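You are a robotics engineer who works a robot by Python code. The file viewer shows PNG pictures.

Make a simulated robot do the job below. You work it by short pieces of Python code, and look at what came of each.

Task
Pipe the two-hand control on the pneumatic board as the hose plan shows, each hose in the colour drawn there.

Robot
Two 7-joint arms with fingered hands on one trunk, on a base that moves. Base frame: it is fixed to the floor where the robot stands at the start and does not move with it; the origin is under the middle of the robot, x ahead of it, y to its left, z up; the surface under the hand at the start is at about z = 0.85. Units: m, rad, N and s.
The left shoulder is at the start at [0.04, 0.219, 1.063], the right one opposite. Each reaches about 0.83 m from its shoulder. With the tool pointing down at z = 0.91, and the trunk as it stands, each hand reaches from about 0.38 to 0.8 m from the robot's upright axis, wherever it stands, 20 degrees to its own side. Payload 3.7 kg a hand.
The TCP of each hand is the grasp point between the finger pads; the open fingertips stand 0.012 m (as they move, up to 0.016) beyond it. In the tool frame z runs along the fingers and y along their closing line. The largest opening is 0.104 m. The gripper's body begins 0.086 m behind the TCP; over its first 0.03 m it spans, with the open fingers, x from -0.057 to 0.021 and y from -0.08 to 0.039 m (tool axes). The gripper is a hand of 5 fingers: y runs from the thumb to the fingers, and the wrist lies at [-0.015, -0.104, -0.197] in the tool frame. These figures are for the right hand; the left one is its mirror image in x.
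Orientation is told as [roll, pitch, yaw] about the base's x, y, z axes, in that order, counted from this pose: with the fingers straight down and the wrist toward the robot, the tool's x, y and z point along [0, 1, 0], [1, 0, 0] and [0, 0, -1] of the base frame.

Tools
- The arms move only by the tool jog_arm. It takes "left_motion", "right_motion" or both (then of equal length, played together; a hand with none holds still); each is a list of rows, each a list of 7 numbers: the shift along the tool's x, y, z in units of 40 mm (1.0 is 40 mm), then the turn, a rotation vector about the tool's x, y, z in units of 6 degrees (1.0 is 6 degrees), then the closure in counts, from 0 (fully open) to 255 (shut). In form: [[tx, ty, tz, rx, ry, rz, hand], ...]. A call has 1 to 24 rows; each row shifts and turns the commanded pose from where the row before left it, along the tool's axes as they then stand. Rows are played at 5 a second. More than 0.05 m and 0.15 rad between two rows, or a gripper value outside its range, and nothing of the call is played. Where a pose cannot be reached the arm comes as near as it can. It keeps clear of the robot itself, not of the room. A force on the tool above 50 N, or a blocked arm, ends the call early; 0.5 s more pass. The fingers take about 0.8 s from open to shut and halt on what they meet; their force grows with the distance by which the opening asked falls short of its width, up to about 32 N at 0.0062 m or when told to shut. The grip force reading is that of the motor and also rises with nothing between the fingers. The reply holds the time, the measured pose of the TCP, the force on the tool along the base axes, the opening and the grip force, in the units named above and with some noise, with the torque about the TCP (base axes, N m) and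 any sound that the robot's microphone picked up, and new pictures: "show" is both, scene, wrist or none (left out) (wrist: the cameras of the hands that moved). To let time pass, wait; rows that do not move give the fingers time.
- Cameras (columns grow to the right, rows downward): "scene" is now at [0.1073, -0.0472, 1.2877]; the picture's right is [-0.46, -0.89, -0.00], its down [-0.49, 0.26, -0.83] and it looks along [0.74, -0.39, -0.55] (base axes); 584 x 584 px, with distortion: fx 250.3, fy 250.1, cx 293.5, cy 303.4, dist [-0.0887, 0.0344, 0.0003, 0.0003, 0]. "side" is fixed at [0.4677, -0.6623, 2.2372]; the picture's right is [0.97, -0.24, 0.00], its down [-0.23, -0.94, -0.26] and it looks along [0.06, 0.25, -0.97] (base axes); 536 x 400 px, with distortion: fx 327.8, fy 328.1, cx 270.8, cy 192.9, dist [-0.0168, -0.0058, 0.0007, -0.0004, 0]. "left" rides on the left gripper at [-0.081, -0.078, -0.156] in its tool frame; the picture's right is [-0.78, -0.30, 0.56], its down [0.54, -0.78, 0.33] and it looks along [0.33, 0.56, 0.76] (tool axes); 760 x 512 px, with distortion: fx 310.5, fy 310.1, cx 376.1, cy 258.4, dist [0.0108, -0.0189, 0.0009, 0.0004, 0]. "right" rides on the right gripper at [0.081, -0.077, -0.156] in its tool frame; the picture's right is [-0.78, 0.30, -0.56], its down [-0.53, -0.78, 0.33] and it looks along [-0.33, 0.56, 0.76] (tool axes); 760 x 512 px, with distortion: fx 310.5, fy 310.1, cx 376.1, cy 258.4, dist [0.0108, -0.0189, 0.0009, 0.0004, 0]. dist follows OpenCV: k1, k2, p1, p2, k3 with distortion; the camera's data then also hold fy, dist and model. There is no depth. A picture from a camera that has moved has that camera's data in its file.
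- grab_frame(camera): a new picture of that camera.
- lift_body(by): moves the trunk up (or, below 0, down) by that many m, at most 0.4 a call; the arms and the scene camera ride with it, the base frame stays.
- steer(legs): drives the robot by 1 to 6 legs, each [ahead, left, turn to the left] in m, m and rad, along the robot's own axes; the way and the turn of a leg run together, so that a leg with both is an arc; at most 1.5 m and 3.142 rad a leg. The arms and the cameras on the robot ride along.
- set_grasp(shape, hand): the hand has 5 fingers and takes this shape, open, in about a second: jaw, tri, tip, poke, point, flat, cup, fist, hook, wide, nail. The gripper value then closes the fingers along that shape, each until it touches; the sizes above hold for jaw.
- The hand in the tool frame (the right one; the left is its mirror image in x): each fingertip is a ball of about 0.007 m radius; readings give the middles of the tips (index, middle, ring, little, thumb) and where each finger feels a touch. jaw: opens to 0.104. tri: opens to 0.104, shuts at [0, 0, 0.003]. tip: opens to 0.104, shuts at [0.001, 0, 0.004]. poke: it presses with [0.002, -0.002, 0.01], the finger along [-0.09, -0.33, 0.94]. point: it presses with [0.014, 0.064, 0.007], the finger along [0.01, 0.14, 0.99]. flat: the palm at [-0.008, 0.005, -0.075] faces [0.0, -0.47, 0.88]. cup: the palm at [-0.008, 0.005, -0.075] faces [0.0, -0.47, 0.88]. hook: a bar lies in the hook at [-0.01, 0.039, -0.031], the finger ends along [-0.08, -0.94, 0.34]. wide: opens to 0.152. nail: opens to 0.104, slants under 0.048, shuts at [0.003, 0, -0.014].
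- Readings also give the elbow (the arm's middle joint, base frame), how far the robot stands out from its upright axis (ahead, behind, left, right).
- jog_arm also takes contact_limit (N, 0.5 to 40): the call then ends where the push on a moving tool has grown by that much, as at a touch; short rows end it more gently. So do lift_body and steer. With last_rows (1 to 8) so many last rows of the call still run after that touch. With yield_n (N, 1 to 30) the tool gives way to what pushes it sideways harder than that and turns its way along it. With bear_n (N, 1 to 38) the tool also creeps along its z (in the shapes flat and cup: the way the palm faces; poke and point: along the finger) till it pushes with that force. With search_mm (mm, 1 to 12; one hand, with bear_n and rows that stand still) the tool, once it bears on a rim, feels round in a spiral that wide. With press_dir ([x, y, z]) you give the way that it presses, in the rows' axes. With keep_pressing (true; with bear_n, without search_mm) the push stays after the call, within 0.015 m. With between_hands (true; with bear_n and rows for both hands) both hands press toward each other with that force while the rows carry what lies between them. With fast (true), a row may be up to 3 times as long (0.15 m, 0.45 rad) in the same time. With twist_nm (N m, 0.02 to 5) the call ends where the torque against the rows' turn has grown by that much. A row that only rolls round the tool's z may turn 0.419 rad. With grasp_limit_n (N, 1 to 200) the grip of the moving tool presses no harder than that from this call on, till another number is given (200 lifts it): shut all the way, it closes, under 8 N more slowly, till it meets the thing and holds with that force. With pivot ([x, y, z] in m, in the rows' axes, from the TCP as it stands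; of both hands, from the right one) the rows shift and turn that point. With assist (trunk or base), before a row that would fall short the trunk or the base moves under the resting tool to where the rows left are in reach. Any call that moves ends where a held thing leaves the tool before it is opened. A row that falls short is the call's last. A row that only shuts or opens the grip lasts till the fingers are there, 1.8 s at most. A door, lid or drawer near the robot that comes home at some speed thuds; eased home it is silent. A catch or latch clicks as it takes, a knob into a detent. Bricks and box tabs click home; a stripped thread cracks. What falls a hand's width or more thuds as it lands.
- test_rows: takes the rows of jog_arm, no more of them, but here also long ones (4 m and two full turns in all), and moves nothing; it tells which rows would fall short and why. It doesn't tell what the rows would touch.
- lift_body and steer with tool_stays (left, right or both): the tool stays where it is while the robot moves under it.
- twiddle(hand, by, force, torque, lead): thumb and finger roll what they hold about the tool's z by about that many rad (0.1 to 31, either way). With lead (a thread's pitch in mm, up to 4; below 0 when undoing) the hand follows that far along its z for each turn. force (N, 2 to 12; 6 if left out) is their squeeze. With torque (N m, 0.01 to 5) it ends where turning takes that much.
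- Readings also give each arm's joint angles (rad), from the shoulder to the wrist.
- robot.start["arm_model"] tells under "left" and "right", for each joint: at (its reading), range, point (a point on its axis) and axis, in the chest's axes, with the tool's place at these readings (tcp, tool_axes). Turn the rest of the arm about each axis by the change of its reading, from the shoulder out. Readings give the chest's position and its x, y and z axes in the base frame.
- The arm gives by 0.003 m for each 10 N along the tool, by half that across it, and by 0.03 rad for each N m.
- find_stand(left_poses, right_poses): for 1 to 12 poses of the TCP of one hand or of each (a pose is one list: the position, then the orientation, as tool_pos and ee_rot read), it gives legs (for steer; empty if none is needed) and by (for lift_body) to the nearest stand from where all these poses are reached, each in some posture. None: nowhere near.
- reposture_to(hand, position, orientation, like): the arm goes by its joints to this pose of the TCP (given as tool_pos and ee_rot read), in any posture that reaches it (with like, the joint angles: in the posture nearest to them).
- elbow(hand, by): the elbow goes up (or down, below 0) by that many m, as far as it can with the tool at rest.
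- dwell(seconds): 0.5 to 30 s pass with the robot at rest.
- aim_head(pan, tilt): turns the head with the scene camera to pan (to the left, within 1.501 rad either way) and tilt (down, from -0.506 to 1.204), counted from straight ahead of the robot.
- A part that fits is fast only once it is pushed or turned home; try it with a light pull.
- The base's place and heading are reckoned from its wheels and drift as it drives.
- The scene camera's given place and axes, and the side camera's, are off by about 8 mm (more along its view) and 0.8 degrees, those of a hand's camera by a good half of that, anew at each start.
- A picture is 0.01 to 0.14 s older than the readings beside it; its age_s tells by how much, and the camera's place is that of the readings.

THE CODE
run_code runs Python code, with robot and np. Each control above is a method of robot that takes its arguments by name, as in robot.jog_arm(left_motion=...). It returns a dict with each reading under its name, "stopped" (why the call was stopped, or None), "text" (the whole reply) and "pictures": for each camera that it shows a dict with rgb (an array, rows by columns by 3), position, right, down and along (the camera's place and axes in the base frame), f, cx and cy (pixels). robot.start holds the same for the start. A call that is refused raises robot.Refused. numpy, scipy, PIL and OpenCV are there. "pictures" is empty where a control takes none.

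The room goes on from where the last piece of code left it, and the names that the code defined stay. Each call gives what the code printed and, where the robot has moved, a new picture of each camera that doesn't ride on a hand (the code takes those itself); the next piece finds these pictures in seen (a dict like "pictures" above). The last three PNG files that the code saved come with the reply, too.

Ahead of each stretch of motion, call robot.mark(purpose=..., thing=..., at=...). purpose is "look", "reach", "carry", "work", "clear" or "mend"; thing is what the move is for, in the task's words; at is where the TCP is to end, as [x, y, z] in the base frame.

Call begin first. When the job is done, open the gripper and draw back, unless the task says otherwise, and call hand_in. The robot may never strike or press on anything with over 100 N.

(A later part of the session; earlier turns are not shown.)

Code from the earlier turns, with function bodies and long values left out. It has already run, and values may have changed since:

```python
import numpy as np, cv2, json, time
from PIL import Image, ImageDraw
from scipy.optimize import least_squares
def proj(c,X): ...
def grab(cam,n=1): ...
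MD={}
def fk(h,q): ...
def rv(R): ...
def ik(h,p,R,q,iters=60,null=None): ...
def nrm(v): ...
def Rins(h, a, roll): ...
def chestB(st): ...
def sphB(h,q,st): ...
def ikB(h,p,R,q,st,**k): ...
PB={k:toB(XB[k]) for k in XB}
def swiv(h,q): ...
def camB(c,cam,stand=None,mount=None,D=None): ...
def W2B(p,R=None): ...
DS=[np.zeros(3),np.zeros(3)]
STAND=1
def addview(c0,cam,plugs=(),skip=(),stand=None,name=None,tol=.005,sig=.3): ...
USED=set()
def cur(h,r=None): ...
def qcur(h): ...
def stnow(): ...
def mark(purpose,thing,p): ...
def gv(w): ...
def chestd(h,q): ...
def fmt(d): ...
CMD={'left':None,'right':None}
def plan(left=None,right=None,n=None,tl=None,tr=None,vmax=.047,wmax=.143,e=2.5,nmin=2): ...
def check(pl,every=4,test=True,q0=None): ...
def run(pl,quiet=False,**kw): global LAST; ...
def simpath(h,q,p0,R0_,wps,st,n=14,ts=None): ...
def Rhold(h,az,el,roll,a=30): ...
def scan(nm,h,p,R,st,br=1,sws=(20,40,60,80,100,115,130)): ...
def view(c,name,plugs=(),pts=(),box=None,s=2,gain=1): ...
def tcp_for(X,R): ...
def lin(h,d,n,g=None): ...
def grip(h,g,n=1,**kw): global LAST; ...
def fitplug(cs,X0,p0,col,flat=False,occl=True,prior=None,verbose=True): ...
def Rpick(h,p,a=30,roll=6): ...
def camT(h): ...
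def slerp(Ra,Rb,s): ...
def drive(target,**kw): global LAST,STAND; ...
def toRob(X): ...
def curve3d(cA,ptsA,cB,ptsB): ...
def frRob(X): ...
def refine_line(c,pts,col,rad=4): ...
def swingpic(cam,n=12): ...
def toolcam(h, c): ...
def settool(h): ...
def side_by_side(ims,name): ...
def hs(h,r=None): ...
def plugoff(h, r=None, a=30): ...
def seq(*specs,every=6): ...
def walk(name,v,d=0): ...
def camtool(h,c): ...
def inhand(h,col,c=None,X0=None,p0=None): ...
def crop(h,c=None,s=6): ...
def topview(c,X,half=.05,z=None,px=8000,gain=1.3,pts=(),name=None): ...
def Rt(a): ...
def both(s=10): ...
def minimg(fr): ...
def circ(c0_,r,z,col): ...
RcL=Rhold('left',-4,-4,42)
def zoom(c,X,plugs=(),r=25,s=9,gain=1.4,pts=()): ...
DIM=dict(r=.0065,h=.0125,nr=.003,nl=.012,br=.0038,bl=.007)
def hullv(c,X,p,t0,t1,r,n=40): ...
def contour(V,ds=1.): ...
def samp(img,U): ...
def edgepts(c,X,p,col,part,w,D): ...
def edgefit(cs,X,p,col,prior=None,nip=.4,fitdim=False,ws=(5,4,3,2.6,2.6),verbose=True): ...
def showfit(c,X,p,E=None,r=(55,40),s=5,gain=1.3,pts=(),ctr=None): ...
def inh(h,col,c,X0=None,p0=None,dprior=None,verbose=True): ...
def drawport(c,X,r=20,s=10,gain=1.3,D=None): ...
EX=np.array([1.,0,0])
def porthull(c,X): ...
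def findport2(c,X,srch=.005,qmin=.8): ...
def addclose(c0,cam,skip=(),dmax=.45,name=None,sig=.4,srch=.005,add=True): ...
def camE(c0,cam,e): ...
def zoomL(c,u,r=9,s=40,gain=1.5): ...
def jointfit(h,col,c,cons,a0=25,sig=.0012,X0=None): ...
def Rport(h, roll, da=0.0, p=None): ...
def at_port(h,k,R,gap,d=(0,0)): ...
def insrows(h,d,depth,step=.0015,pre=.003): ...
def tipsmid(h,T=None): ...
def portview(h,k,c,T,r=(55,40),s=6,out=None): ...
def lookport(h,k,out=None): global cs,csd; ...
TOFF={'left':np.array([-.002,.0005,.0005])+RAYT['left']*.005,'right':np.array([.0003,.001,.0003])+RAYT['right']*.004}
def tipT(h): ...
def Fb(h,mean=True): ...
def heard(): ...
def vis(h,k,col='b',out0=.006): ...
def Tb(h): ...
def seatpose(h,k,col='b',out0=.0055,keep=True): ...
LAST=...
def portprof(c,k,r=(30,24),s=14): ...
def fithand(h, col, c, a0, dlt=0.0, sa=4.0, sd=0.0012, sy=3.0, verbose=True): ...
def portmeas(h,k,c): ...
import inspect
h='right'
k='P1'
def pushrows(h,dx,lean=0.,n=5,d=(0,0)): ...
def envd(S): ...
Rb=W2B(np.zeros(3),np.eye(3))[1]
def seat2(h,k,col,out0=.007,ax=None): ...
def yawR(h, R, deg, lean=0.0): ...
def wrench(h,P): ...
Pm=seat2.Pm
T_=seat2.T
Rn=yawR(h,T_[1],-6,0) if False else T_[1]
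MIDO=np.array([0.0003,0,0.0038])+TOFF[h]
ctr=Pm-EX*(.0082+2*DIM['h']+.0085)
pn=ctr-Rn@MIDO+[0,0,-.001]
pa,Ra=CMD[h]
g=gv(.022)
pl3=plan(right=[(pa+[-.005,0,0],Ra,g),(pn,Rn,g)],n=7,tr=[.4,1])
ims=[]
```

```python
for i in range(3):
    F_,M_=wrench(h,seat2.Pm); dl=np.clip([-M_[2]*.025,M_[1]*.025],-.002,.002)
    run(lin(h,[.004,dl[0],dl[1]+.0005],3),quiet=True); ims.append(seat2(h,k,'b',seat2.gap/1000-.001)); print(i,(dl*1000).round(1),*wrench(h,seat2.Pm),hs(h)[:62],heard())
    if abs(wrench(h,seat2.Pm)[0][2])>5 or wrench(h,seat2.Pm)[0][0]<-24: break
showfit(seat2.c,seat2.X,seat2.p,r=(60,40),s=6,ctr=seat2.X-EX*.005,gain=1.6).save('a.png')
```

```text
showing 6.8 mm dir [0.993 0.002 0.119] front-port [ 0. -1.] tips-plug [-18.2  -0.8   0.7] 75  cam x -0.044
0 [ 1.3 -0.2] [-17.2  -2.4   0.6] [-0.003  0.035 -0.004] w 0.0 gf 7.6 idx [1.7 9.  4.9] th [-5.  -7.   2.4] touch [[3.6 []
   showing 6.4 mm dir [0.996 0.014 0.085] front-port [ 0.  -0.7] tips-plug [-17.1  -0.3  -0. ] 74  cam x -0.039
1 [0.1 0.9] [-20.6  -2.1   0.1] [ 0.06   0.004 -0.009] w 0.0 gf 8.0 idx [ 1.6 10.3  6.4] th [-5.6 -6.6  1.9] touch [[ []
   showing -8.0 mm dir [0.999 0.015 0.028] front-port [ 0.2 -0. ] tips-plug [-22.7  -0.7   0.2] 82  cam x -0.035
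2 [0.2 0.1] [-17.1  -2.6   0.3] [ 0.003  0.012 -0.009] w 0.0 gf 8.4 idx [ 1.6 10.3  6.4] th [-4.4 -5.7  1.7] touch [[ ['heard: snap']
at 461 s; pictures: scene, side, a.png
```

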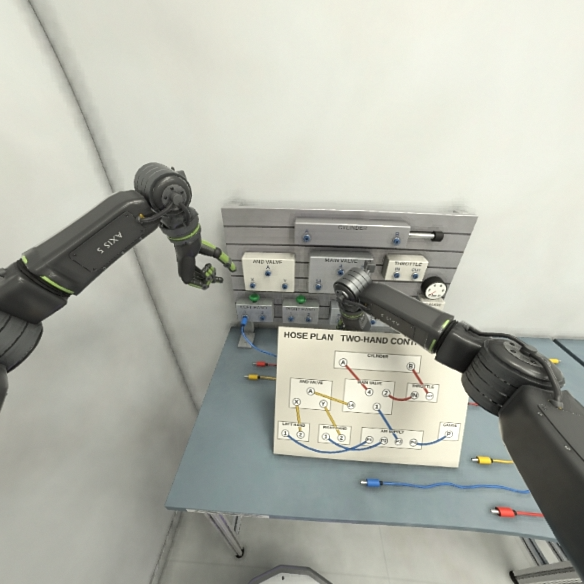

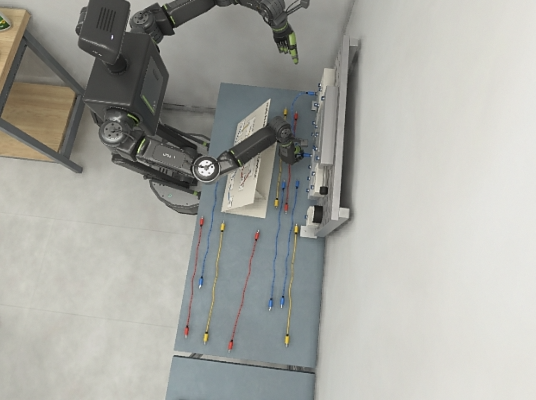

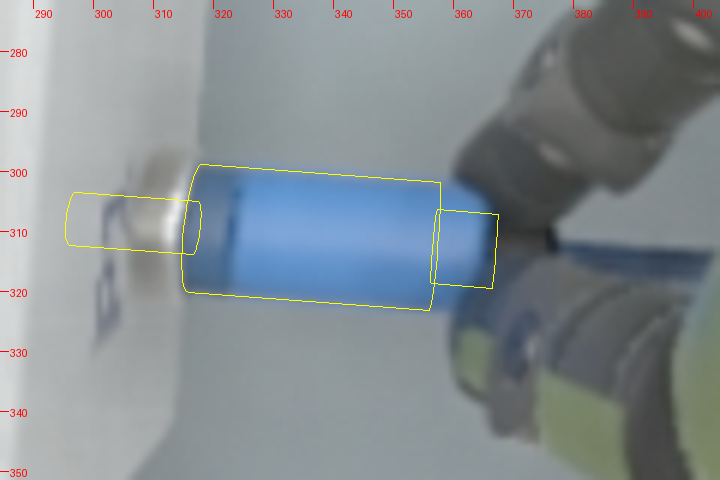

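```python
mark('work','blue hose in P1, light pull',CMD[h][0]+[-.019,0,0])
run(lin(h,[-.012,-.001,-.002],3),quiet=True); print(*wrench(h,seat2.Pm),hs(h))
run(lin(h,[-.008,0,0],3),quiet=True); print(*wrench(h,seat2.Pm),hs(h),heard())
cam0=grab(h,2); c=camB(cam0,h); showfit(c,seat2.Pm-EX*DIM['h'],EX,r=(60,40),s=6,ctr=seat2.Pm-EX*.02,gain=1.6).save('a.png')
```

```text
[ 2.2 -2.1  0. ] [0.011 0.017 0.055] w 0.0 gf 6.4 idx [0.6 5.5 4.2] th [-1.2 -9.1  3.6] touch [[0.5, 2.9, 5.6], None, None, None, [-0.9, -3.7, 4.7]]
[ 5.7 -1.   0.6] [0.002 0.05  0.024] w 0.0 gf 7.3 idx [2.7 3.7 4.6] th [-0.2 -6.   3.1] touch [[2.8, -0.1, 5.7], None, None, None, [1.4, -1.8, 7.1]] []
at 464 s; pictures: scene, side, a.png
```

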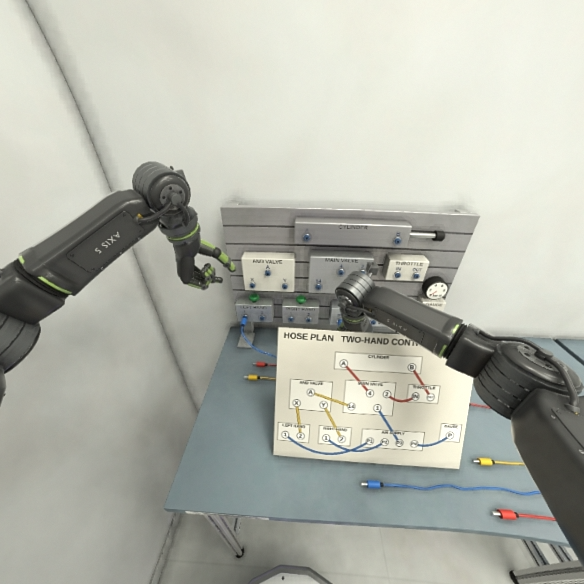

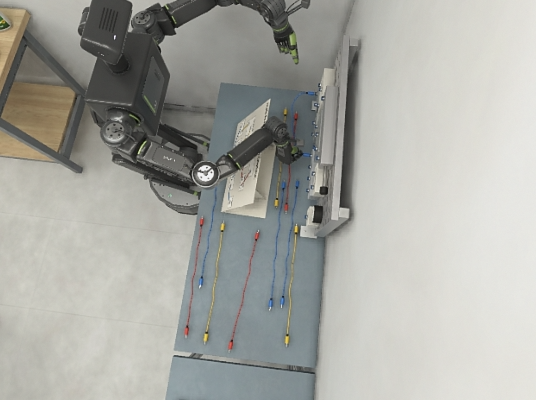

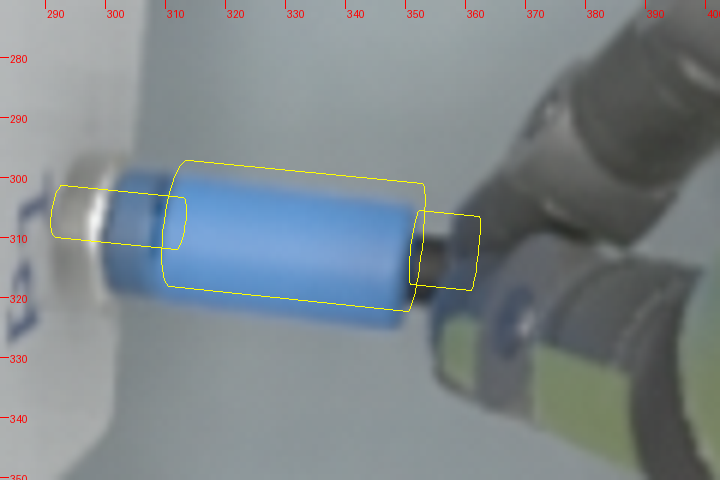

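```python
USED.add('P1')
st=stnow(); t_,Rc=chestB(st)
Rr=CMD['right'][1]; print('right lean',np.degrees(np.arcsin(Rr[0,2])),'y',Rr[:,1].round(2))
def Rpush(h,roll,lean=33,yaw=10):
    return yawR(h,Rins(h,lean,roll),yaw,0)
for roll in (30,42):
    RL=Rpush('left',roll); MIDL=np.array([-.0003,0,.0036])+TOFF['left']
    pL=PB['L1']-EX*(.0046+2*DIM['h']+.0085)-RL@MIDL
    print(roll,RL[:,1].round(2),np.degrees(np.arcsin(RL[0,2])))
    for dx in (0,.03):
        q,e=ikB('left',pL+[dx,0,0],RL,qcur('left'),st); print('  ',dx,q.round(2),'%.4f'%e,'sw %.0f'%swiv('left',q),fmt(envd(sphB('left',q,st))))
```

```text
right lean 33.995673426383156 y [-0.19 -0.78 -0.59]
30 [-0.17  0.85 -0.49] 32.43651242516476
   0 [ 1.4   0.45 -1.44  1.22 -2.14  1.51 -0.33] 0.0002 sw 82 card 0.067 gus 0.190 board 0.034 table 0.120 wall 0.138
   0.03 [ 1.42  0.36 -1.43  1.01 -2.14  1.45 -0.44] 0.0000 sw 82 card 0.078 gus 0.202 board 0.004 table 0.120 wall 0.111
42 [-0.17  0.73 -0.66] 32.436512425164764
   0 [ 1.35  0.54 -1.34  1.24 -2.03  1.39 -0.37] 0.0001 sw 79 card 0.104 gus 0.193 board 0.037 table 0.118 wall 0.113
   0.03 [ 1.37  0.45 -1.34  1.04 -2.02  1.36 -0.48] 0.0000 sw 78 card 0.112 gus 0.205 board 0.007 table 0.118 wall 0.111
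at 464 s; pictures: none, as the robot has not moved
```

```python
RL=Rpush('left',36); pL=PB['L1']-EX*(.0046+2*DIM['h']+.0085)-RL@MIDL
back=lambda R:nrm(-R[:,2]-EX*(-R[0,2])*.5)
settool('left'); settool('right'); pa,Ra=CMD['right']; g=gv(.028)
RcR=Rhold('right',4,-4,42)
wr=[(pa+[.002,0,0],Ra,g),(pa+[-.006,.012,.035],Ra,g),(np.array([-.075,-.03,1.11]),slerp(Ra,RcR,.5),g),(np.array([-.10,-.04,1.19]),RcR,g)]
wl=[(pL+[-.02,-.01,.075],RL,gv(.026)),(pL+[-.003,-.006,.012],RL,gv(.024))]
pl=plan(left=wl,right=wr,n=17,tl=[.68,1],tr=[.14,.36,.7,1]); pl['right']['rows'][:,6]=g
check(pl,4,test=False)
```

```text
rows 17
   4 l [-0.09  0.26  1.16] [ 1.62  0.62 -1.24  1.43 -1.85  1.7  -0.48] sw 75
   4 r [-0.04 -0.02  0.99] [ 1.41  0.31 -1.43  1.16 -2.11  1.47 -0.2 ] sw 81
   8 l [-0.07  0.26  1.1 ] [ 1.55  0.56 -1.31  1.4  -1.95  1.66 -0.36] sw 78
   8 r [-0.05 -0.02  1.05] [ 1.49  0.34 -1.39  1.25 -2.05  1.57 -0.21] sw 80
   12 l [-0.06  0.25  1.05] [ 1.48  0.52 -1.36  1.34 -2.03  1.59 -0.31] sw 80
   12 r [-0.08 -0.03  1.12] [ 1.57  0.46 -1.3   1.37 -1.92  1.65 -0.33] sw 78
   16 l [-0.05  0.26  1.  ] [ 1.41  0.5  -1.39  1.26 -2.08  1.48 -0.33] sw 81
   16 r [-0.1  -0.04  1.19] [ 1.66  0.51 -1.22  1.39 -1.8   1.73 -0.46] sw 75
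   17 l [-0.05  0.26  1.  ] [ 1.4   0.49 -1.39  1.25 -2.08  1.48 -0.33] sw 81
   17 r [-0.1  -0.04  1.19] [ 1.67  0.51 -1.22  1.39 -1.79  1.73 -0.47] sw 75
left card 0.087 gus 0.187 board 0.038 table 0.131 wall 0.082 other 0.157 chest 0.156 -err -0.000 lim 0.277
right card 0.020 gus 0.098 board 0.034 table 0.121 wall 0.141 other 0.157 chest 0.132 -err -0.000 lim 0.276
at 464 s; pictures: none, as the robot has not moved
```

```python
mark('mend','blue hose plug in left-hand valve port 1 (not home yet)',pL)
run(pl)
h='left'; k='L1'
seat2(h,k,'b',.0046); CMD[h]=seat2.T
showfit(seat2.c,seat2.X,seat2.p,r=(70,50),s=6,ctr=seat2.X-EX*.005,gain=1.6).save('a.png')
```

```text
! left joints allow a turn about the tool's z of: [1.222, -3.665]
  ! right joints allow a turn about the tool's z of: [3.665, -2.269]
l p [-45.7 259.  996.8] F [-0.3  0.4 -0.6] T [-0.04  0.    0.  ] w 0.0232 gf 0 q [ 1.4   0.5  -1.39  1.26 -2.08  1.47 -0.33] sw 81 dev [-0.7  0.6 -3. ] 0.2deg
r p [-100.8  -40.2 1191. ] F [ 0.3  0.6 -0.4] T [-0.03 -0.    0.01] w 0.0274 gf 0 q [ 1.68  0.51 -1.22  1.4  -1.78  1.74 -0.47] sw 75 dev [-0.8 -0.2  1. ] 0.5deg
   showing 5.4 mm dir [1.    0.021 0.003] front-port [-0.3 -0.2] tips-plug [-24.   -5.8  10.5] 86  cam x -0.049
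at 470 s; pictures: scene, side, a.png
```

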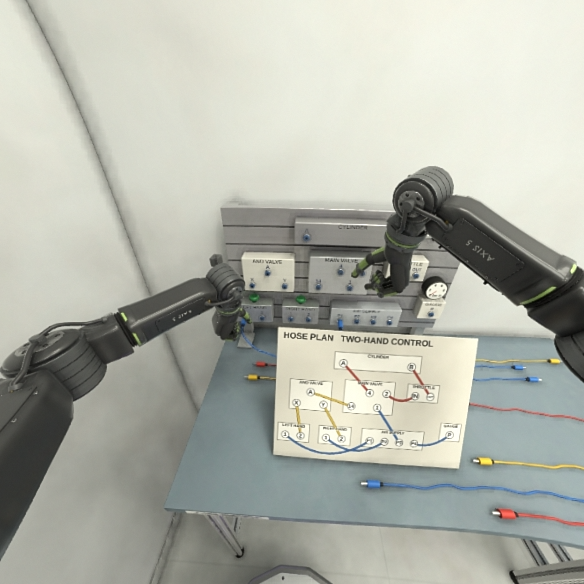

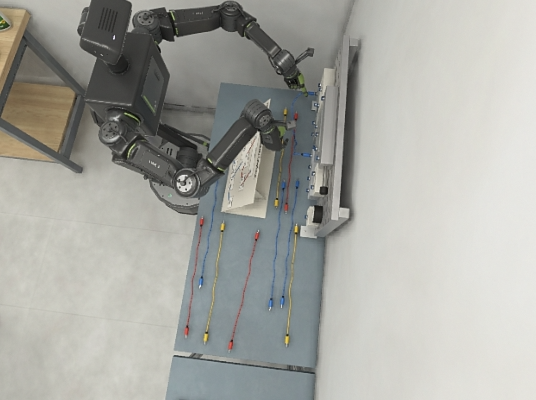

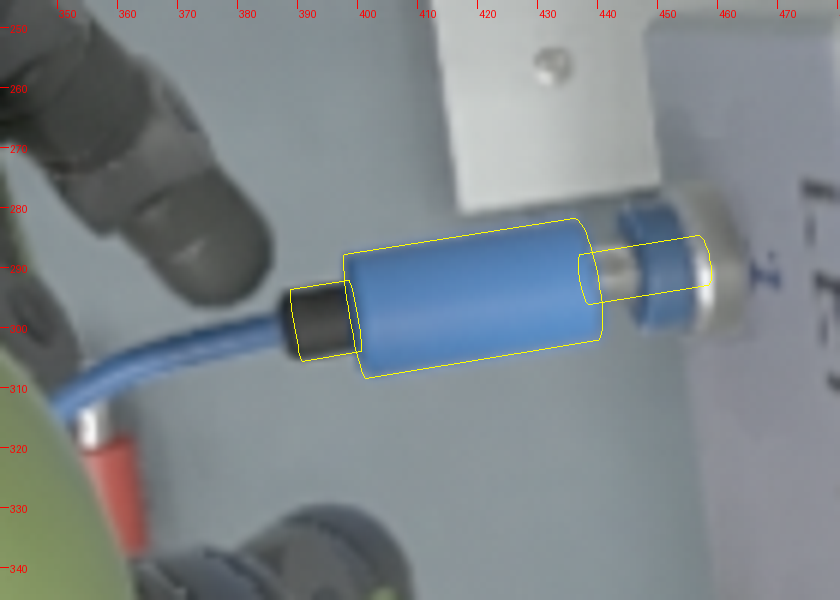

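```python
def toaxis(h,k,behind,dz=-.001):
    X=seat2.X; Pm=seat2.Pm; return np.array([X[0]-behind,Pm[1],Pm[2]+dz])-tipsmid(h,seat2.T)
dd=toaxis(h,k,.0215); print(dd*1000)
mark('work','blue hose home in left-hand valve port 1',CMD[h][0]+dd+[.006,0,0])
run(lin(h,dd,3,gv(.02)),quiet=True); seat2(h,k,'b',.005); CMD[h]=seat2.T
dd=toaxis(h,k,.0215); print(dd*1000)
pl=lin(h,dd,2,255); run(pl,quiet=True,grasp_limit_n=8); grip(h,255,1)
seat2(h,k,'b',.005); print(*wrench(h,seat2.Pm))
showfit(seat2.c,seat2.X,seat2.p,r=(60,40),s=6,ctr=seat2.X-EX*.005,gain=1.6).save('a.png')
```

```text
[  2.503   6.325 -11.308]
   showing 5.4 mm dir [1.    0.023 0.014] front-port [-0.2 -0.3] tips-plug [-21.5   0.7   0. ] 91  cam x -0.046
[ 0.04  -0.152 -0.546]
  ! left joints allow a turn about the tool's z of: [1.222, -3.665]
l p [-41.6 264.1 985.7] F [-0.6  1.   1.1] T [-0.02  0.02 -0.02] w 0.0024 gf 4 q [ 1.38  0.51 -1.4   1.24 -2.09  1.44 -0.35] sw 81 dev [ 1.1 -1.  -0.4] 0.1deg
   tips [-0.0002, 0.0078, 0.0046] [0.0002, -0.0089, 0.0035] touch [[-0.0024, 0.0026, 0.0045], None, None, None, [-0.0009, -0.0037, 0.0035]]
   showing 5.7 mm dir [1.    0.003 0.016] front-port [ 0.  -0.3] tips-plug [-21.5  -0.4  -1.1] 89  cam x -0.046
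[-0.6  1.   1.1] [-0.02   0.06  -0.065]
at 473 s; pictures: scene, side, a.png
```

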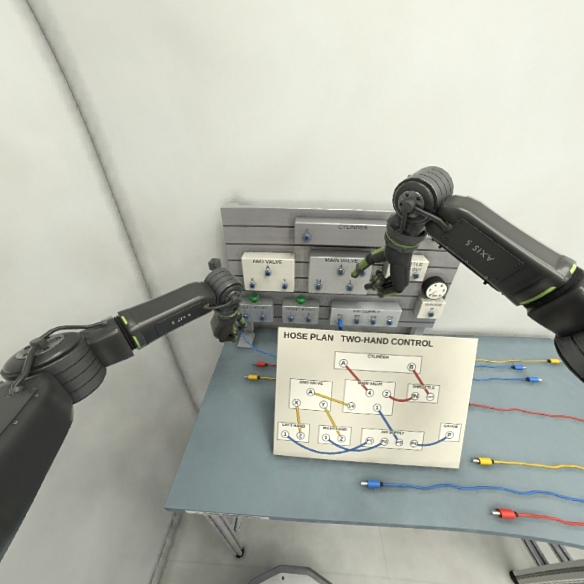

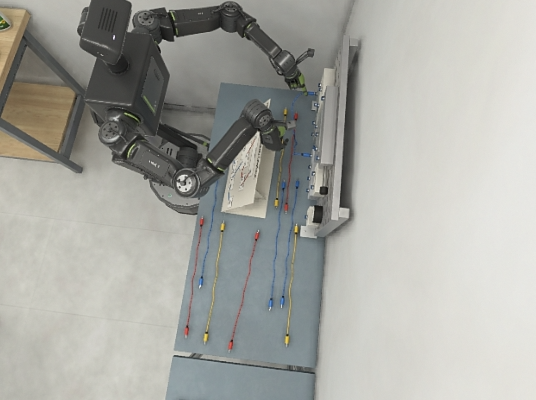

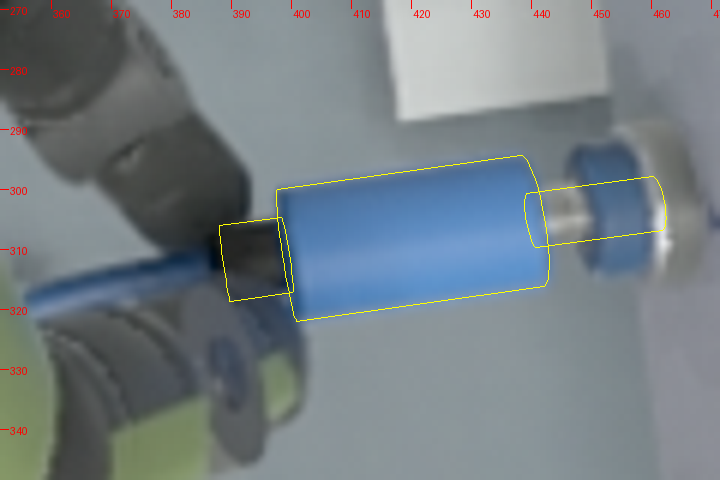

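```python
rr=[robot.grab_frame(camera=h) for i in range(3)]; print([r.get(h+'_contact_force') for r in rr], [r.get('t') for r in rr])
for i in range(4):
    F_,M_=wrench(h,seat2.Pm); dl=np.clip([-M_[2]*.02,M_[1]*.02],-.002,.002)
    run(lin(h,[.006,dl[0],dl[1]+.0008],3),quiet=True); hd=heard(); seat2(h,k,'b',max(0,seat2.gap/1000-.001)); print(i,(dl*1000).round(1),*wrench(h,seat2.Pm),hs(h)[:62],hd)
    F_=wrench(h,seat2.Pm)[0]
    if hd or np.abs(F_[1:]).max()>6 or F_[0]<-26: break
showfit(seat2.c,seat2.X,seat2.p,r=(60,40),s=6,ctr=seat2.X-EX*.005,gain=1.6).save('a.png')
```

```text
[None, None, None] [None, None, None]
   showing 5.5 mm dir [ 1.    -0.014  0.025] front-port [ 0.2 -0.3] tips-plug [-19.    1.3   0.8] 84  cam x -0.040
0 [1.3 1.2] [-4.8  0.2 -1.3] [-0.035 -0.065  0.02 ] w 2.1 gf 7.9 idx [-1.3  9.   3.8] th [ 3.2 -8.2  2.9] touch [[ []
   showing 4.8 mm dir [ 0.998 -0.013  0.061] front-port [ 0.2 -0.5] tips-plug [-17.6   1.1   0.4] 80  cam x -0.037
1 [-0.4 -1.3] [-12.2   0.2   0.4] [-0.015 -0.036  0.035] w 2.9 gf 8.4 idx [-1.3  9.   3.8] th [ 3.9 -7.6  2.1] touch [[ []
   showing 4.9 mm dir [ 0.999 -0.026  0.034] front-port [ 0.3 -0.3] tips-plug [-16.4   1.4   0.3] 76  cam x -0.035
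2 [-0.7 -0.7] [-22.4   0.9   1.2] [0.009 0.022 0.103] w 3.3 gf 7.9 idx [-1.2  9.8  4.4] th [ 5.5 -6.9  2.2] touch [[ []
   showing -5.7 mm dir [1.    0.006 0.01 ] front-port [ 0.1 -0.2] tips-plug [-14.8   1.7  -0.7] 65  cam x -0.025
3 [-2.   0.4] [-17.6   3.4   2.7] [-0.047  0.018 -0.082] w 3.5 gf 8.2 idx [-1.1 11.5  4.6] th [ 8.8 -6.9  0.5] touch [[ ['heard: snap']
at 476 s; pictures: scene, side, a.png
```

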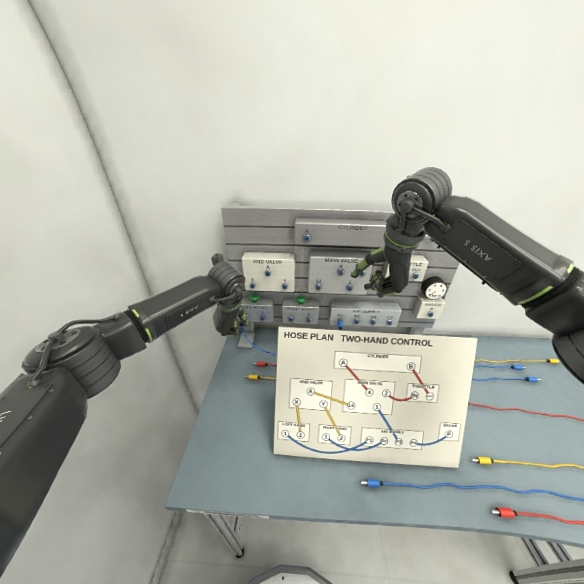

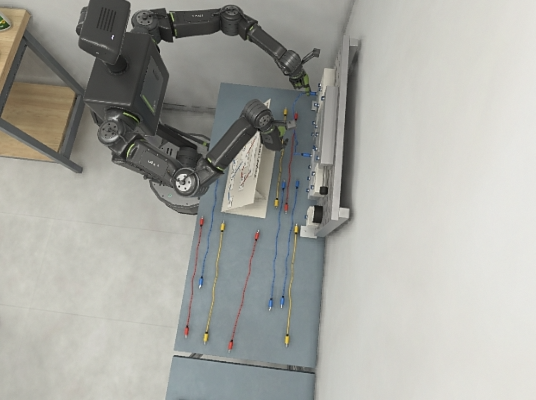

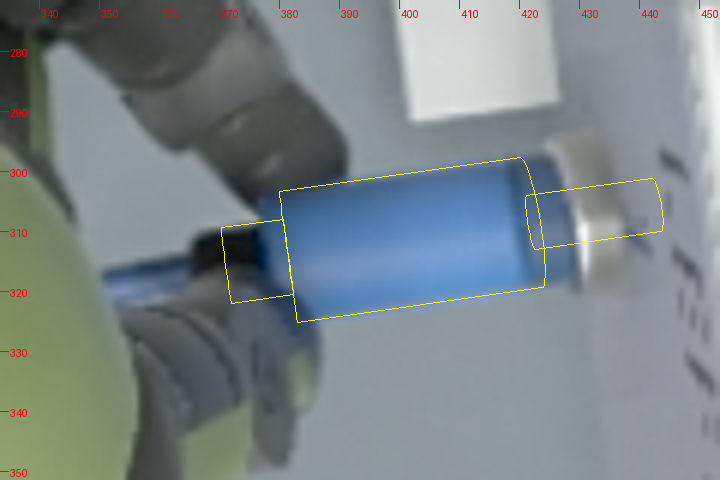

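```python
mark('work','blue hose in left-hand valve port 1, light pull',CMD[h][0]+[-.021,0,0])
run(lin(h,[-.021,.001,-.002],5),quiet=True); print(*wrench(h,seat2.Pm),hs(h),heard())
cam0=grab(h,2); c=camB(cam0,h); view(c,None,box=(340,265,480,345),s=5,gain=1.6).save('a.png')
```

```text
[ 7.   0.6 -0.8] [-0.005  0.026 -0.044] w 1.2 gf 7.7 idx [-1.3  7.9  4.2] th [-0.3 -8.9  3.7] touch [[-0.8, 3.0, 4.5], None, None, None, [-1.6, -5.1, 3.9]] []
at 478 s; pictures: scene, side, a.png
```

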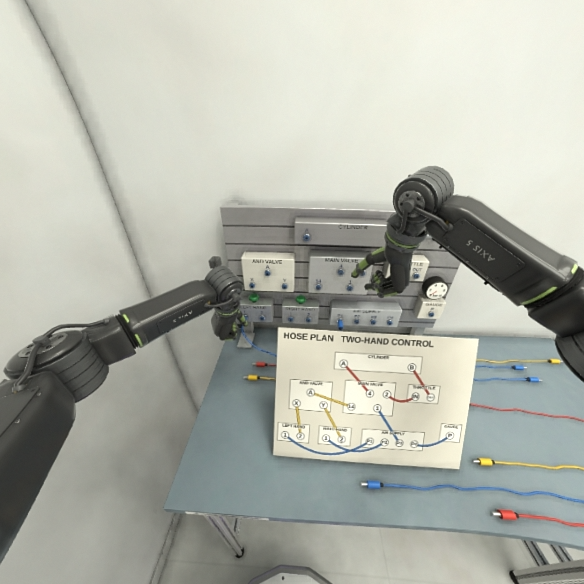

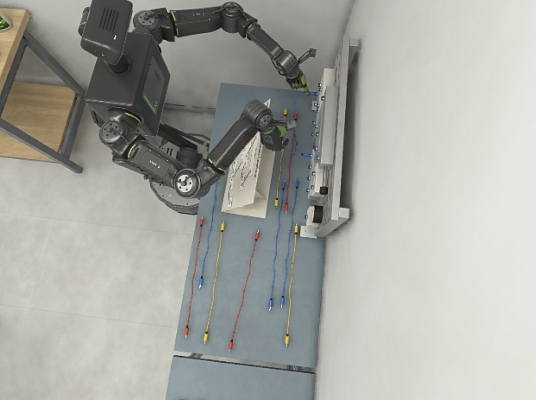

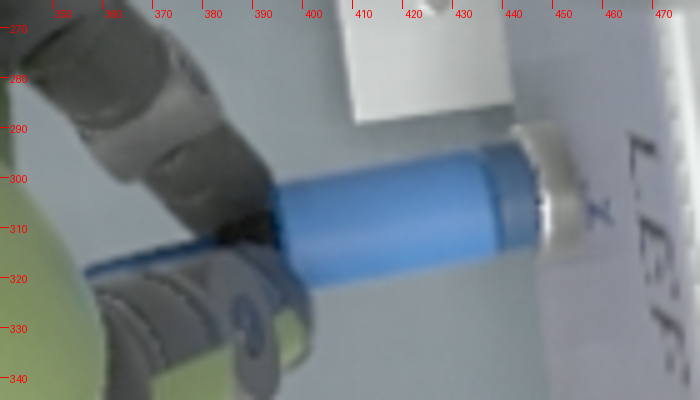

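```python
cs=camB(grab('scene',3),'scene'); csd=camB(grab('side',3),'side')
PD_={}
def measplug(nm,cams,p0=None,X0=None,verbose=True):
    col=nm[0]; X0=np.r_[(PB[nm] if X0 is None else X0)[:2],.857]; p0=PD_.get(nm,np.array([0,1. if nm[2]=='a' else -1.,0])) if p0 is None else p0
    X,p=fitplug(cams,X0,p0,col,prior=lambda X,p:np.r_[(X[2]-.857)*3000,p[2]*100],verbose=False)
    if verbose: print(nm,(X*1000).round(1),'az %.1f'%np.degrees(np.arctan2(p[1],p[0])),'moved %.1f'%(np.linalg.norm(X-X0)*1000))
    PB[nm]=X; PD_[nm]=nrm([p[0],p[1],0]); return X,PD_[nm]
print([k for k in PB if k[0] in 'bry' and k[1].isdigit()])
X,p=measplug('b2a',[cs]); side_by_side([showfit(cs,X,p,r=(30,20),s=10),topview(cs,X,.05,px=4000).resize((400,400))],'a.png')
Xb,pb=measplug('b2b',[csd])
for stx in (st,(-.75,0,0,st[3])):
    Rp=Rpick('right',p,20,0); scan('b2a %s'%(np.round(stx,2),),'right',tcp_for(X+[0,0,.0035],Rp),Rp,stx,sws=(40,60,80,100))
for stx in ((-.72,-.62,0,st[3]),(-.75,-.55,0,st[3]),(-.80,-.5,0,st[3])):
    Rp=Rpick('left',pb,20,0); scan('b2b %s'%(np.round(stx,2),),'left',tcp_for(Xb+[0,0,.0035],Rp),Rp,stx,sws=(40,60,80,100))
```

```text
['b1a', 'b1b', 'b2a', 'b2b', 'b3b', 'b4b', 'r1a', 'r2a', 'r2b', 'y1a', 'y1b', 'y3a', 'y3b', 'r1b', 'y2a', 'y2b', 'r3a', 'r3b', 'b3a', 'b4a']
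b2a [-381.3  -76.1  857. ] az 89.7 moved 0.7
b2b [-380.6 -572.9  857. ] az -88.0 moved 1.9
b2a [-0.7   0.08 -0.    1.23] right
    40 [-0.33  0.57 -0.21  2.4  -2.78  1.16 -2.45] card 0.015 chest 0.09
    61 [-0.19  0.88 -0.47  2.4  -2.84  1.04 -2.07] card 0.015 chest 0.09
b2a [-0.75  0.    0.    1.23] right
  none
b2b [-0.72 -0.62  0.    1.23] left
  none
b2b [-0.75 -0.55  0.    1.23] left
   100 [ 1.36  0.36 -2.09  2.11 -2.84  1.25 -0.81] card 0.159 chest 0.09
   100 [ 1.36  0.36 -2.09  2.11 -2.84  1.25 -0.81] card 0.159 chest 0.09
b2b [-0.8  -0.5   0.    1.23] left
    73 [ 1.01  0.31 -1.62  1.87 -2.84  1.29 -1.28] gus 0.164 chest 0.12
    81 [ 1.13  0.3  -1.75  1.87 -2.8   1.25 -1.16] gus 0.164 chest 0.12
   100 [ 1.37  0.22 -2.02  1.87 -2.71  1.15 -0.89] gus 0.187 chest 0.12
at 478 s; pictures: a.png
```

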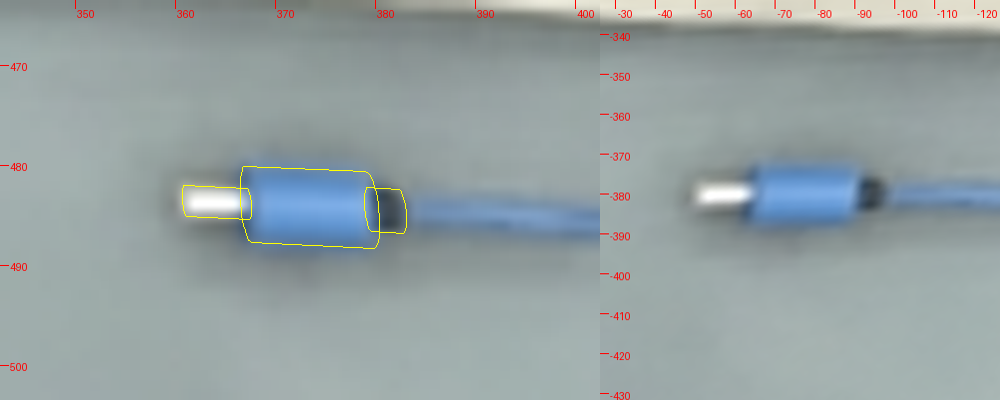

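```python
print(MD['right']['rng'].round(2).T.tolist()); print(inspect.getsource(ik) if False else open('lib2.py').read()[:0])
def limm(h,q): r=MD[h]['rng']; return min((q-r[:,0]).min(),(r[:,1]-q).min())
def swfam(h,p,R,stx,qs):
    q,e=ikB(h,p,R,qs,stx,iters=120)
    if e>1e-3: return []
    out=[q]
    for sg in (1,-1):
        qq=q.copy()
        for i in range(40):
            pp,RR,P,A=fk(h,qq); J=np.r_[np.cross(A,pp-P).T,A.T]; nv=np.linalg.svd(J)[2][-1]
            if (swiv(h,qq+nv*1e-3)-swiv(h,qq))*sg<0: nv=-nv
            q2,e=ikB(h,p,R,qq+nv*.12,stx,iters=15)
            if e>1e-3 or abs(swiv(h,q2)-swiv(h,qq))<.3 or not 20<swiv(h,q2)<125: break
            qq=q2; out.append(qq)
    return sorted(out,key=lambda q:swiv(h,q))
qs=np.array([1.13,.3,-1.75,1.87,-2.7,1.25,-1.16]); Rp=Rpick('right',np.array([0,1.,0]),20,0); s0=(0,0,0,st[3])
t0=time.time()
for dx in (.32,.38,.44,.5,.56,.62,.68):
    row=[]
    for dy in (-.3,-.2,-.1,0,.1,.2,.3):
        F=swfam('right',tcp_for([dx,dy,.8605],Rp),Rp,s0,qs); G=[swiv('right',q) for q in F if limm('right',q)>.08 and chestd('right',q)>.04 and q[5]>0]
        row.append('%3.0f-%3.0f(%.2f)'%(min(G),max(G),max(limm('right',q) for q in F)) if G else '      -      ')
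    print(dx,' '.join(row))
print(time.time()-t0)
```

```text
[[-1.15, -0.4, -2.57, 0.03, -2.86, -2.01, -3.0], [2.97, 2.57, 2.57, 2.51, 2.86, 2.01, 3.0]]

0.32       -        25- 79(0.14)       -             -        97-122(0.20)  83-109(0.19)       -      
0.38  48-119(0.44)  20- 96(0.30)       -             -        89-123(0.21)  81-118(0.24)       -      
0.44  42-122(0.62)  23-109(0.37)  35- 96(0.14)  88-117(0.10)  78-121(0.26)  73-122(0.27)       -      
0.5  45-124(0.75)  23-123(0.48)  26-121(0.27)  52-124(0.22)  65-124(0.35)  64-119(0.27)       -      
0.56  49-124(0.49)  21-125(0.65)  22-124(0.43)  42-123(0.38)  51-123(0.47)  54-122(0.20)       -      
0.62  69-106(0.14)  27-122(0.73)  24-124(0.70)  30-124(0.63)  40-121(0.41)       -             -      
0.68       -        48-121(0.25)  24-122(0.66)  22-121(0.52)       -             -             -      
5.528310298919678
at 478 s; pictures: none, as the robot has not moved
```

```python
for zc in (st[3],):
  for a_ in (20,24):
    Rp=Rpick('right',np.array([0,1.,0]),a_,0)
    for dx in (.38,.42,.46,.5):
        row=[]
        for dy in (.2,.225,.25,.275):
            F=swfam('right',tcp_for([dx,dy,.8605],Rp),Rp,(0,0,0,zc),qs); F=[q for q in F if chestd('right',q)>.02]
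            if not F: row.append('   -'); continue
            q=max(F,key=lambda q:limm('right',q)); row.append('sw%3.0f m%.2f c%.2f j2 %.2f j5 %.2f j4 %.2f|'%(swiv('right',q),limm('right',q),chestd('right',q),q[1],q[4],q[3]))
        print(a_,dx,' '.join(row))
```

```text
20 0.38 sw 96 m0.24 c0.08 j2 -0.16 j5 -2.61 j4 1.61| sw 85 m0.19 c0.06 j2 -0.19 j5 -2.67 j4 1.52| sw 80 m0.14 c0.05 j2 -0.26 j5 -2.71 j4 1.42| sw 74 m0.07 c0.04 j2 -0.33 j5 -2.75 j4 1.30|
20 0.42 sw 93 m0.26 c0.08 j2 -0.13 j5 -2.61 j4 1.50| sw 88 m0.21 c0.07 j2 -0.19 j5 -2.63 j4 1.40| sw 76 m0.15 c0.05 j2 -0.24 j5 -2.71 j4 1.30| sw 70 m0.08 c0.04 j2 -0.32 j5 -2.76 j4 1.18|
20 0.46 sw 90 m0.27 c0.08 j2 -0.12 j5 -2.59 j4 1.37| sw 84 m0.22 c0.06 j2 -0.18 j5 -2.62 j4 1.27| sw 72 m0.15 c0.05 j2 -0.26 j5 -2.71 j4 1.16| sw 65 m0.05 c0.04 j2 -0.35 j5 -2.77 j4 1.03|
20 0.5 sw 86 m0.27 c0.07 j2 -0.13 j5 -2.56 j4 1.21| sw 74 m0.20 c0.06 j2 -0.20 j5 -2.65 j4 1.10| sw 68 m0.11 c0.04 j2 -0.29 j5 -2.71 j4 0.98|    -
24 0.38 sw106 m0.22 c0.08 j2 -0.18 j5 -2.62 j4 1.64| sw 95 m0.20 c0.07 j2 -0.20 j5 -2.66 j4 1.55| sw 89 m0.15 c0.06 j2 -0.25 j5 -2.67 j4 1.45| sw 78 m0.11 c0.05 j2 -0.30 j5 -2.75 j4 1.35|
24 0.42 sw103 m0.25 c0.08 j2 -0.14 j5 -2.61 j4 1.53| sw 97 m0.21 c0.07 j2 -0.19 j5 -2.61 j4 1.44| sw 86 m0.17 c0.06 j2 -0.23 j5 -2.67 j4 1.34| sw 74 m0.11 c0.05 j2 -0.29 j5 -2.75 j4 1.23|
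24 0.46 sw 99 m0.28 c0.08 j2 -0.11 j5 -2.58 j4 1.40| sw 88 m0.23 c0.07 j2 -0.16 j5 -2.63 j4 1.31| sw 82 m0.17 c0.06 j2 -0.23 j5 -2.65 j4 1.20| sw 70 m0.10 c0.04 j2 -0.30 j5 -2.74 j4 1.08|
24 0.5 sw 91 m0.29 c0.08 j2 -0.10 j5 -2.57 j4 1.25| sw 84 m0.23 c0.07 j2 -0.17 j5 -2.60 j4 1.14| sw 72 m0.15 c0.05 j2 -0.25 j5 -2.68 j4 1.03| sw 71 m0.05 c0.04 j2 -0.35 j5 -2.67 j4 0.89|
at 478 s; pictures: none, as the robot has not moved
```

```python
im=view(csd,None,box=(0,0,360,400),s=2.6,gain=1.2); d_=ImageDraw.Draw(im)
for x in np.arange(-1.4,-.3,.2):
    for y in np.arange(-1.2,.7,.2):
        u=(proj(csd,[x,y,0])[0]+.5)*2.6; d_.ellipse([u[0]-2,u[1]-2,u[0]+2,u[1]+2],fill=(255,0,0)); d_.text((u[0]+3,u[1]),'%.1f,%.1f'%(x,y),fill=(200,0,0))
im.save('a.png'); print(LAST['stands out'])
```

```text
[0.682, 0.285, 0.426, 0.434]
at 478 s; pictures: a.png
```

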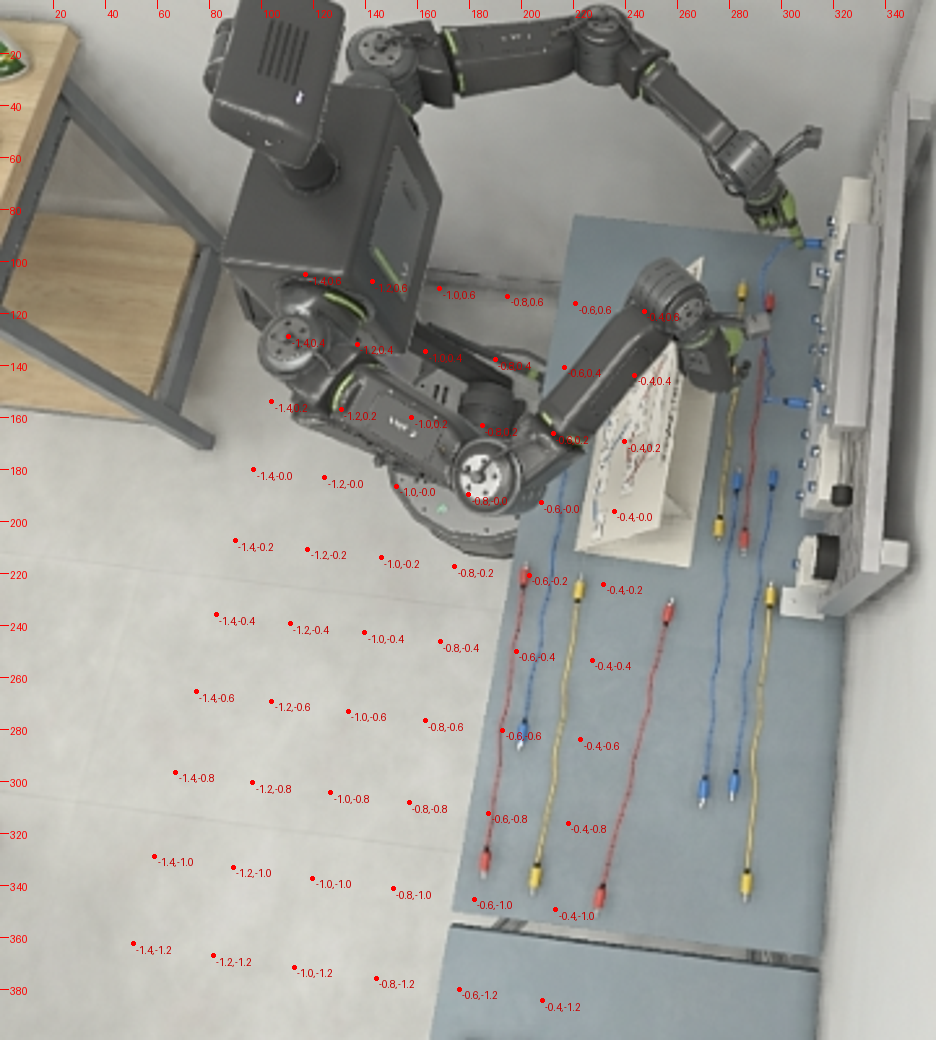

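```python
import linecache
h='left'; pa,Ra=CMD[h]; g=gv(.026)
wl=[(pa+[.003,0,0],Ra,g),(pa+[-.003,-.012,.035],Ra,g),(np.array([-.075,.265,1.11]),slerp(Ra,RcL,.5),g),(np.array([-.11,.267,1.19]),RcL,g)]
pl=plan(left=wl,n=12,tl=[.16,.38,.7,1]); pl[h]['rows'][:,6]=g
Q=check(pl,0,test=False)
def ridepose(T,sa,sb):
    ta,Ra=chestB(sa); tb,Rb_=chestB(sb); return Rb_@Ra.T@(T[0]-ta)+tb,Rb_@Ra.T@T[1]
sA=(-.90,-.10,0,st[3]); T0=ridepose(cur('right'),st,sA); X,p=PB['b2a'],PD_['b2a']; Rp=Rpick('right',p,20,0); G=tcp_for(np.r_[(X-p*.004)[:2],.8605],Rp)
for via in ([(np.array([-.39,-.17,1.12]),slerp(T0[1],Rp,.5)),(G+[-.008,-.01,.07],slerp(T0[1],Rp,.95))],):
    q1,L_,w_=simpath('right',qcur('right'),T0[0],T0[1],via+[(G+[0,0,.014],Rp)],sA,n=20); print(T0[0].round(2),q1.round(2),'sw %.0f'%swiv('right',q1),'%.2f'%L_,fmt(w_))
print(np.degrees(np.linalg.norm(rv(Rp@T0[1].T))))
```

```text
rows 12
left card 0.086 gus 0.187 board 0.031 table 0.118 wall 0.073 other 0.208 chest 0.154 -err -0.000 lim 0.267
[-0.3  -0.22  1.19] [ 1.23  0.42 -1.7   1.66 -2.59  0.94 -1.42] sw 88 2.06 card 0.022 gus 0.062 board 0.310 table 0.016 wall 0.399 chest 0.139 -err -0.000 lim 0.273 j6 0.943
97.93574561768393
at 478 s; pictures: none, as the robot has not moved
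```

```python
mark('clear','blue hose (left-hand valve port 1)',pl['left']['P'][-1]); run(pl,grasp_limit_n=2)
def restand(plugs=()):
    global st,t_,Rc,cs,csd,Rb
    c_=grab('scene',3); v=addview(c_,'scene',plugs=plugs,tol=.015); n=len(v['obs'])
    # only this stand's offset is fitted
    obs=v['obs']; ks=list(obs)
    if n>=5:
        def f(D):
            cc=camB(c_,'scene',D=D); r=(proj(cc,np.array([PB[k] for k in ks]))-np.array([obs[k] for k in ks])).ravel()/.35
            return np.r_[np.sign(r)*2*np.sqrt(np.log1p((r/2)**2)),(D-DS[STAND-1])/[.01,.01,.01]]
        s=least_squares(f,np.array(DS[STAND]),x_scale=.001); DS[STAND]=s.x; print('  stand fit n',n,'shift',((s.x-DS[STAND-1])*1000).round(1),'rms %.2f'%(np.sqrt(np.mean(s.fun[:-3]**2))*.35))
    else: print('  only',n,'marks')
    st=stnow(); t_,Rc=chestB(st); cs=camB(c_,'scene'); csd=camB(grab('side',2),'side'); Rb=W2B(np.zeros(3),np.eye(3))[1]; print('  st',np.round(st,3))
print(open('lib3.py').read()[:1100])
```

```text
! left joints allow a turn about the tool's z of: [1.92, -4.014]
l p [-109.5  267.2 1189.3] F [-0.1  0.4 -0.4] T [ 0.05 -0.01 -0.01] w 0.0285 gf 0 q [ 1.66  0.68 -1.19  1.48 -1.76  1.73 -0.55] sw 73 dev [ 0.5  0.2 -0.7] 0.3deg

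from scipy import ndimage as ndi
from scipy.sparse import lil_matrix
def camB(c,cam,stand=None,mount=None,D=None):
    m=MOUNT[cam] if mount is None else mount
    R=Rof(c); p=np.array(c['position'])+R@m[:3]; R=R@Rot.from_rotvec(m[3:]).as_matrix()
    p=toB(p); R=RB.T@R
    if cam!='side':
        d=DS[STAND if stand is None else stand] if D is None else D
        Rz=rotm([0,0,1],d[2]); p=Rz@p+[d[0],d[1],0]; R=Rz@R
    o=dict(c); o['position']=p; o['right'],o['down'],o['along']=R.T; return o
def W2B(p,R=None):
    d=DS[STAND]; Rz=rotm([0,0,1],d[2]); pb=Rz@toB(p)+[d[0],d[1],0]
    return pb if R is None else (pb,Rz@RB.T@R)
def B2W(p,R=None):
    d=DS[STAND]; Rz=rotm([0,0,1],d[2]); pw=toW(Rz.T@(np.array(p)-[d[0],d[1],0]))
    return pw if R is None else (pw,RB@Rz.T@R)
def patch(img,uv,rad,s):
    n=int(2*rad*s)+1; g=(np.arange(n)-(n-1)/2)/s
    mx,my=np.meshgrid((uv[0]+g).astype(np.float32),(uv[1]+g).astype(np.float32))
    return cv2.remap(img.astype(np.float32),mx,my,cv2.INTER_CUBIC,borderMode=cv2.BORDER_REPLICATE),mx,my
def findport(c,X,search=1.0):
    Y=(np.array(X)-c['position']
at 483 s; pictures: scene, side
```

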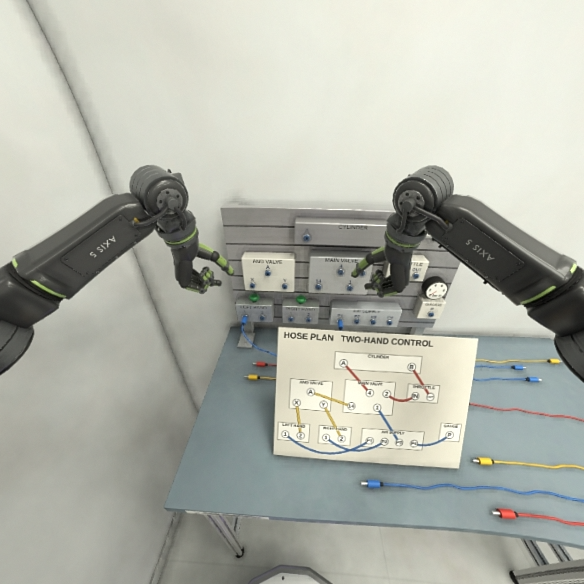

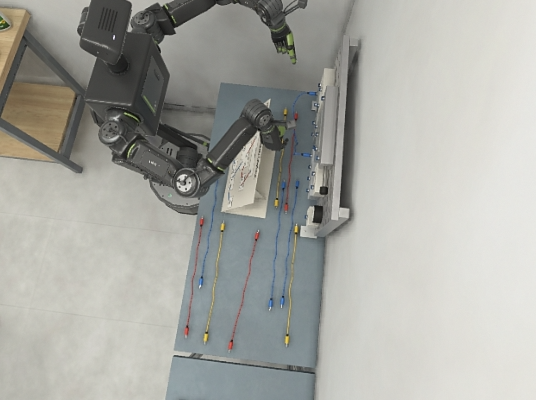

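```python
mark('reach','second blue hose',G)
drive(sA[:3]); restand()
X,p=measplug('b2a',[cs]); print(np.round(cur('right')[0],3),np.round(cur('left')[0],3))
```

```text
stand [-0.892 -0.109 -0.003  1.234] None
  stand fit n 24 shift [-1.3  2.   0.5] rms 0.09
  st [-0.893 -0.108 -0.002  1.234]
b2a [-382.6  -77.2  857. ] az 88.8 moved 1.7
[-0.296 -0.228  1.192] [-0.302  0.079  1.19 ]
at 485 s; pictures: scene, side
```

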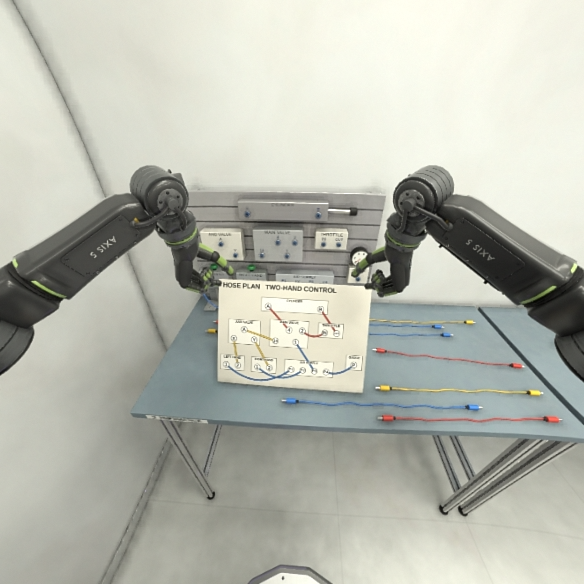

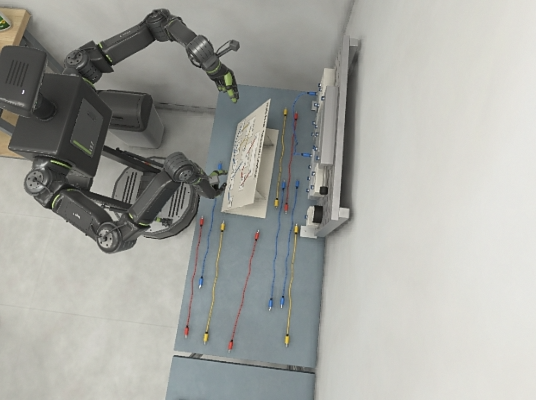

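```python
MIDS={'right':np.array([.0003,-.0003,.0036]),'left':np.array([-.0003,-.0005,.0036])}
def pickpose(h,nm,a=20,back=.003):
    X,p=PB[nm],PD_[nm]; R=Rpick(h,p,a,0); G=X-p*back-R@(MIDS[h]+TOFF[h]*.7); G[2]=tcp_for([0,0,.8605],R)[2]; return G,R
GO=gv(.026)
def hovercheck(h,nm,name='a.png'):
    c0_=grab(h,2); c=camB(c0_,h); CMD[h]=toolcam(h,c0_); X,p=measplug(nm,[c]); T=CMD[h]
    f=T[0]+(np.array(LAST[h+'_fingertips'])[[0,4]]+TOFF[h]*.7)@T[1].T; G,R=pickpose(h,nm)
    print('  to go',((G-T[0])*1000).round(1),'turn %.1f'%np.degrees(np.linalg.norm(rv(R@T[1].T))))
    fg=G+(np.array(LAST[h+'_fingertips'])[[0,4]]+TOFF[h]*.7)@R.T
    side_by_side([showfit(c,X,p,r=(55,40),s=4.5),topview(c,X,.045,z=.856,px=4000,pts=fg).resize((360,360))],name)
h='right'; settool(h); G,Rp=pickpose(h,'b2a'); Ra=CMD[h][1]
pl=plan(right=[(np.array([-.39,-.17,1.12]),slerp(Ra,Rp,.5),GO),(G+[-.008,-.01,.07],slerp(Ra,Rp,.95),GO),(G+[0,0,.014],Rp,GO)]); check(pl,0,test=False)
mark('reach','second blue hose',G)
run(pl); hovercheck(h,'b2a')
```

```text
rows 17
right card 0.025 gus 0.064 board 0.296 table 0.016 wall 0.385 other 0.177 chest 0.137 -err -0.000 lim 0.249
  ! right joints allow a turn about the tool's z of: [2.269, -2.269]
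r p [-380.9  -80.2  877.1] F [ 0.3  0.  -0.7] T [0.02 0.04 0.01] w 0.0260 gf 0 q [ 1.23  0.4  -1.72  1.68 -2.61  0.97 -1.37] sw 88 dev [ 3.2  1.4 -1.2] 0.4deg
b2a [-380.1  -76.8  857. ] az 96.0 moved 2.5
  to go [ -0.9  -0.4 -13.8] turn 7.2
at 490 s; pictures: scene, side, a.png
```

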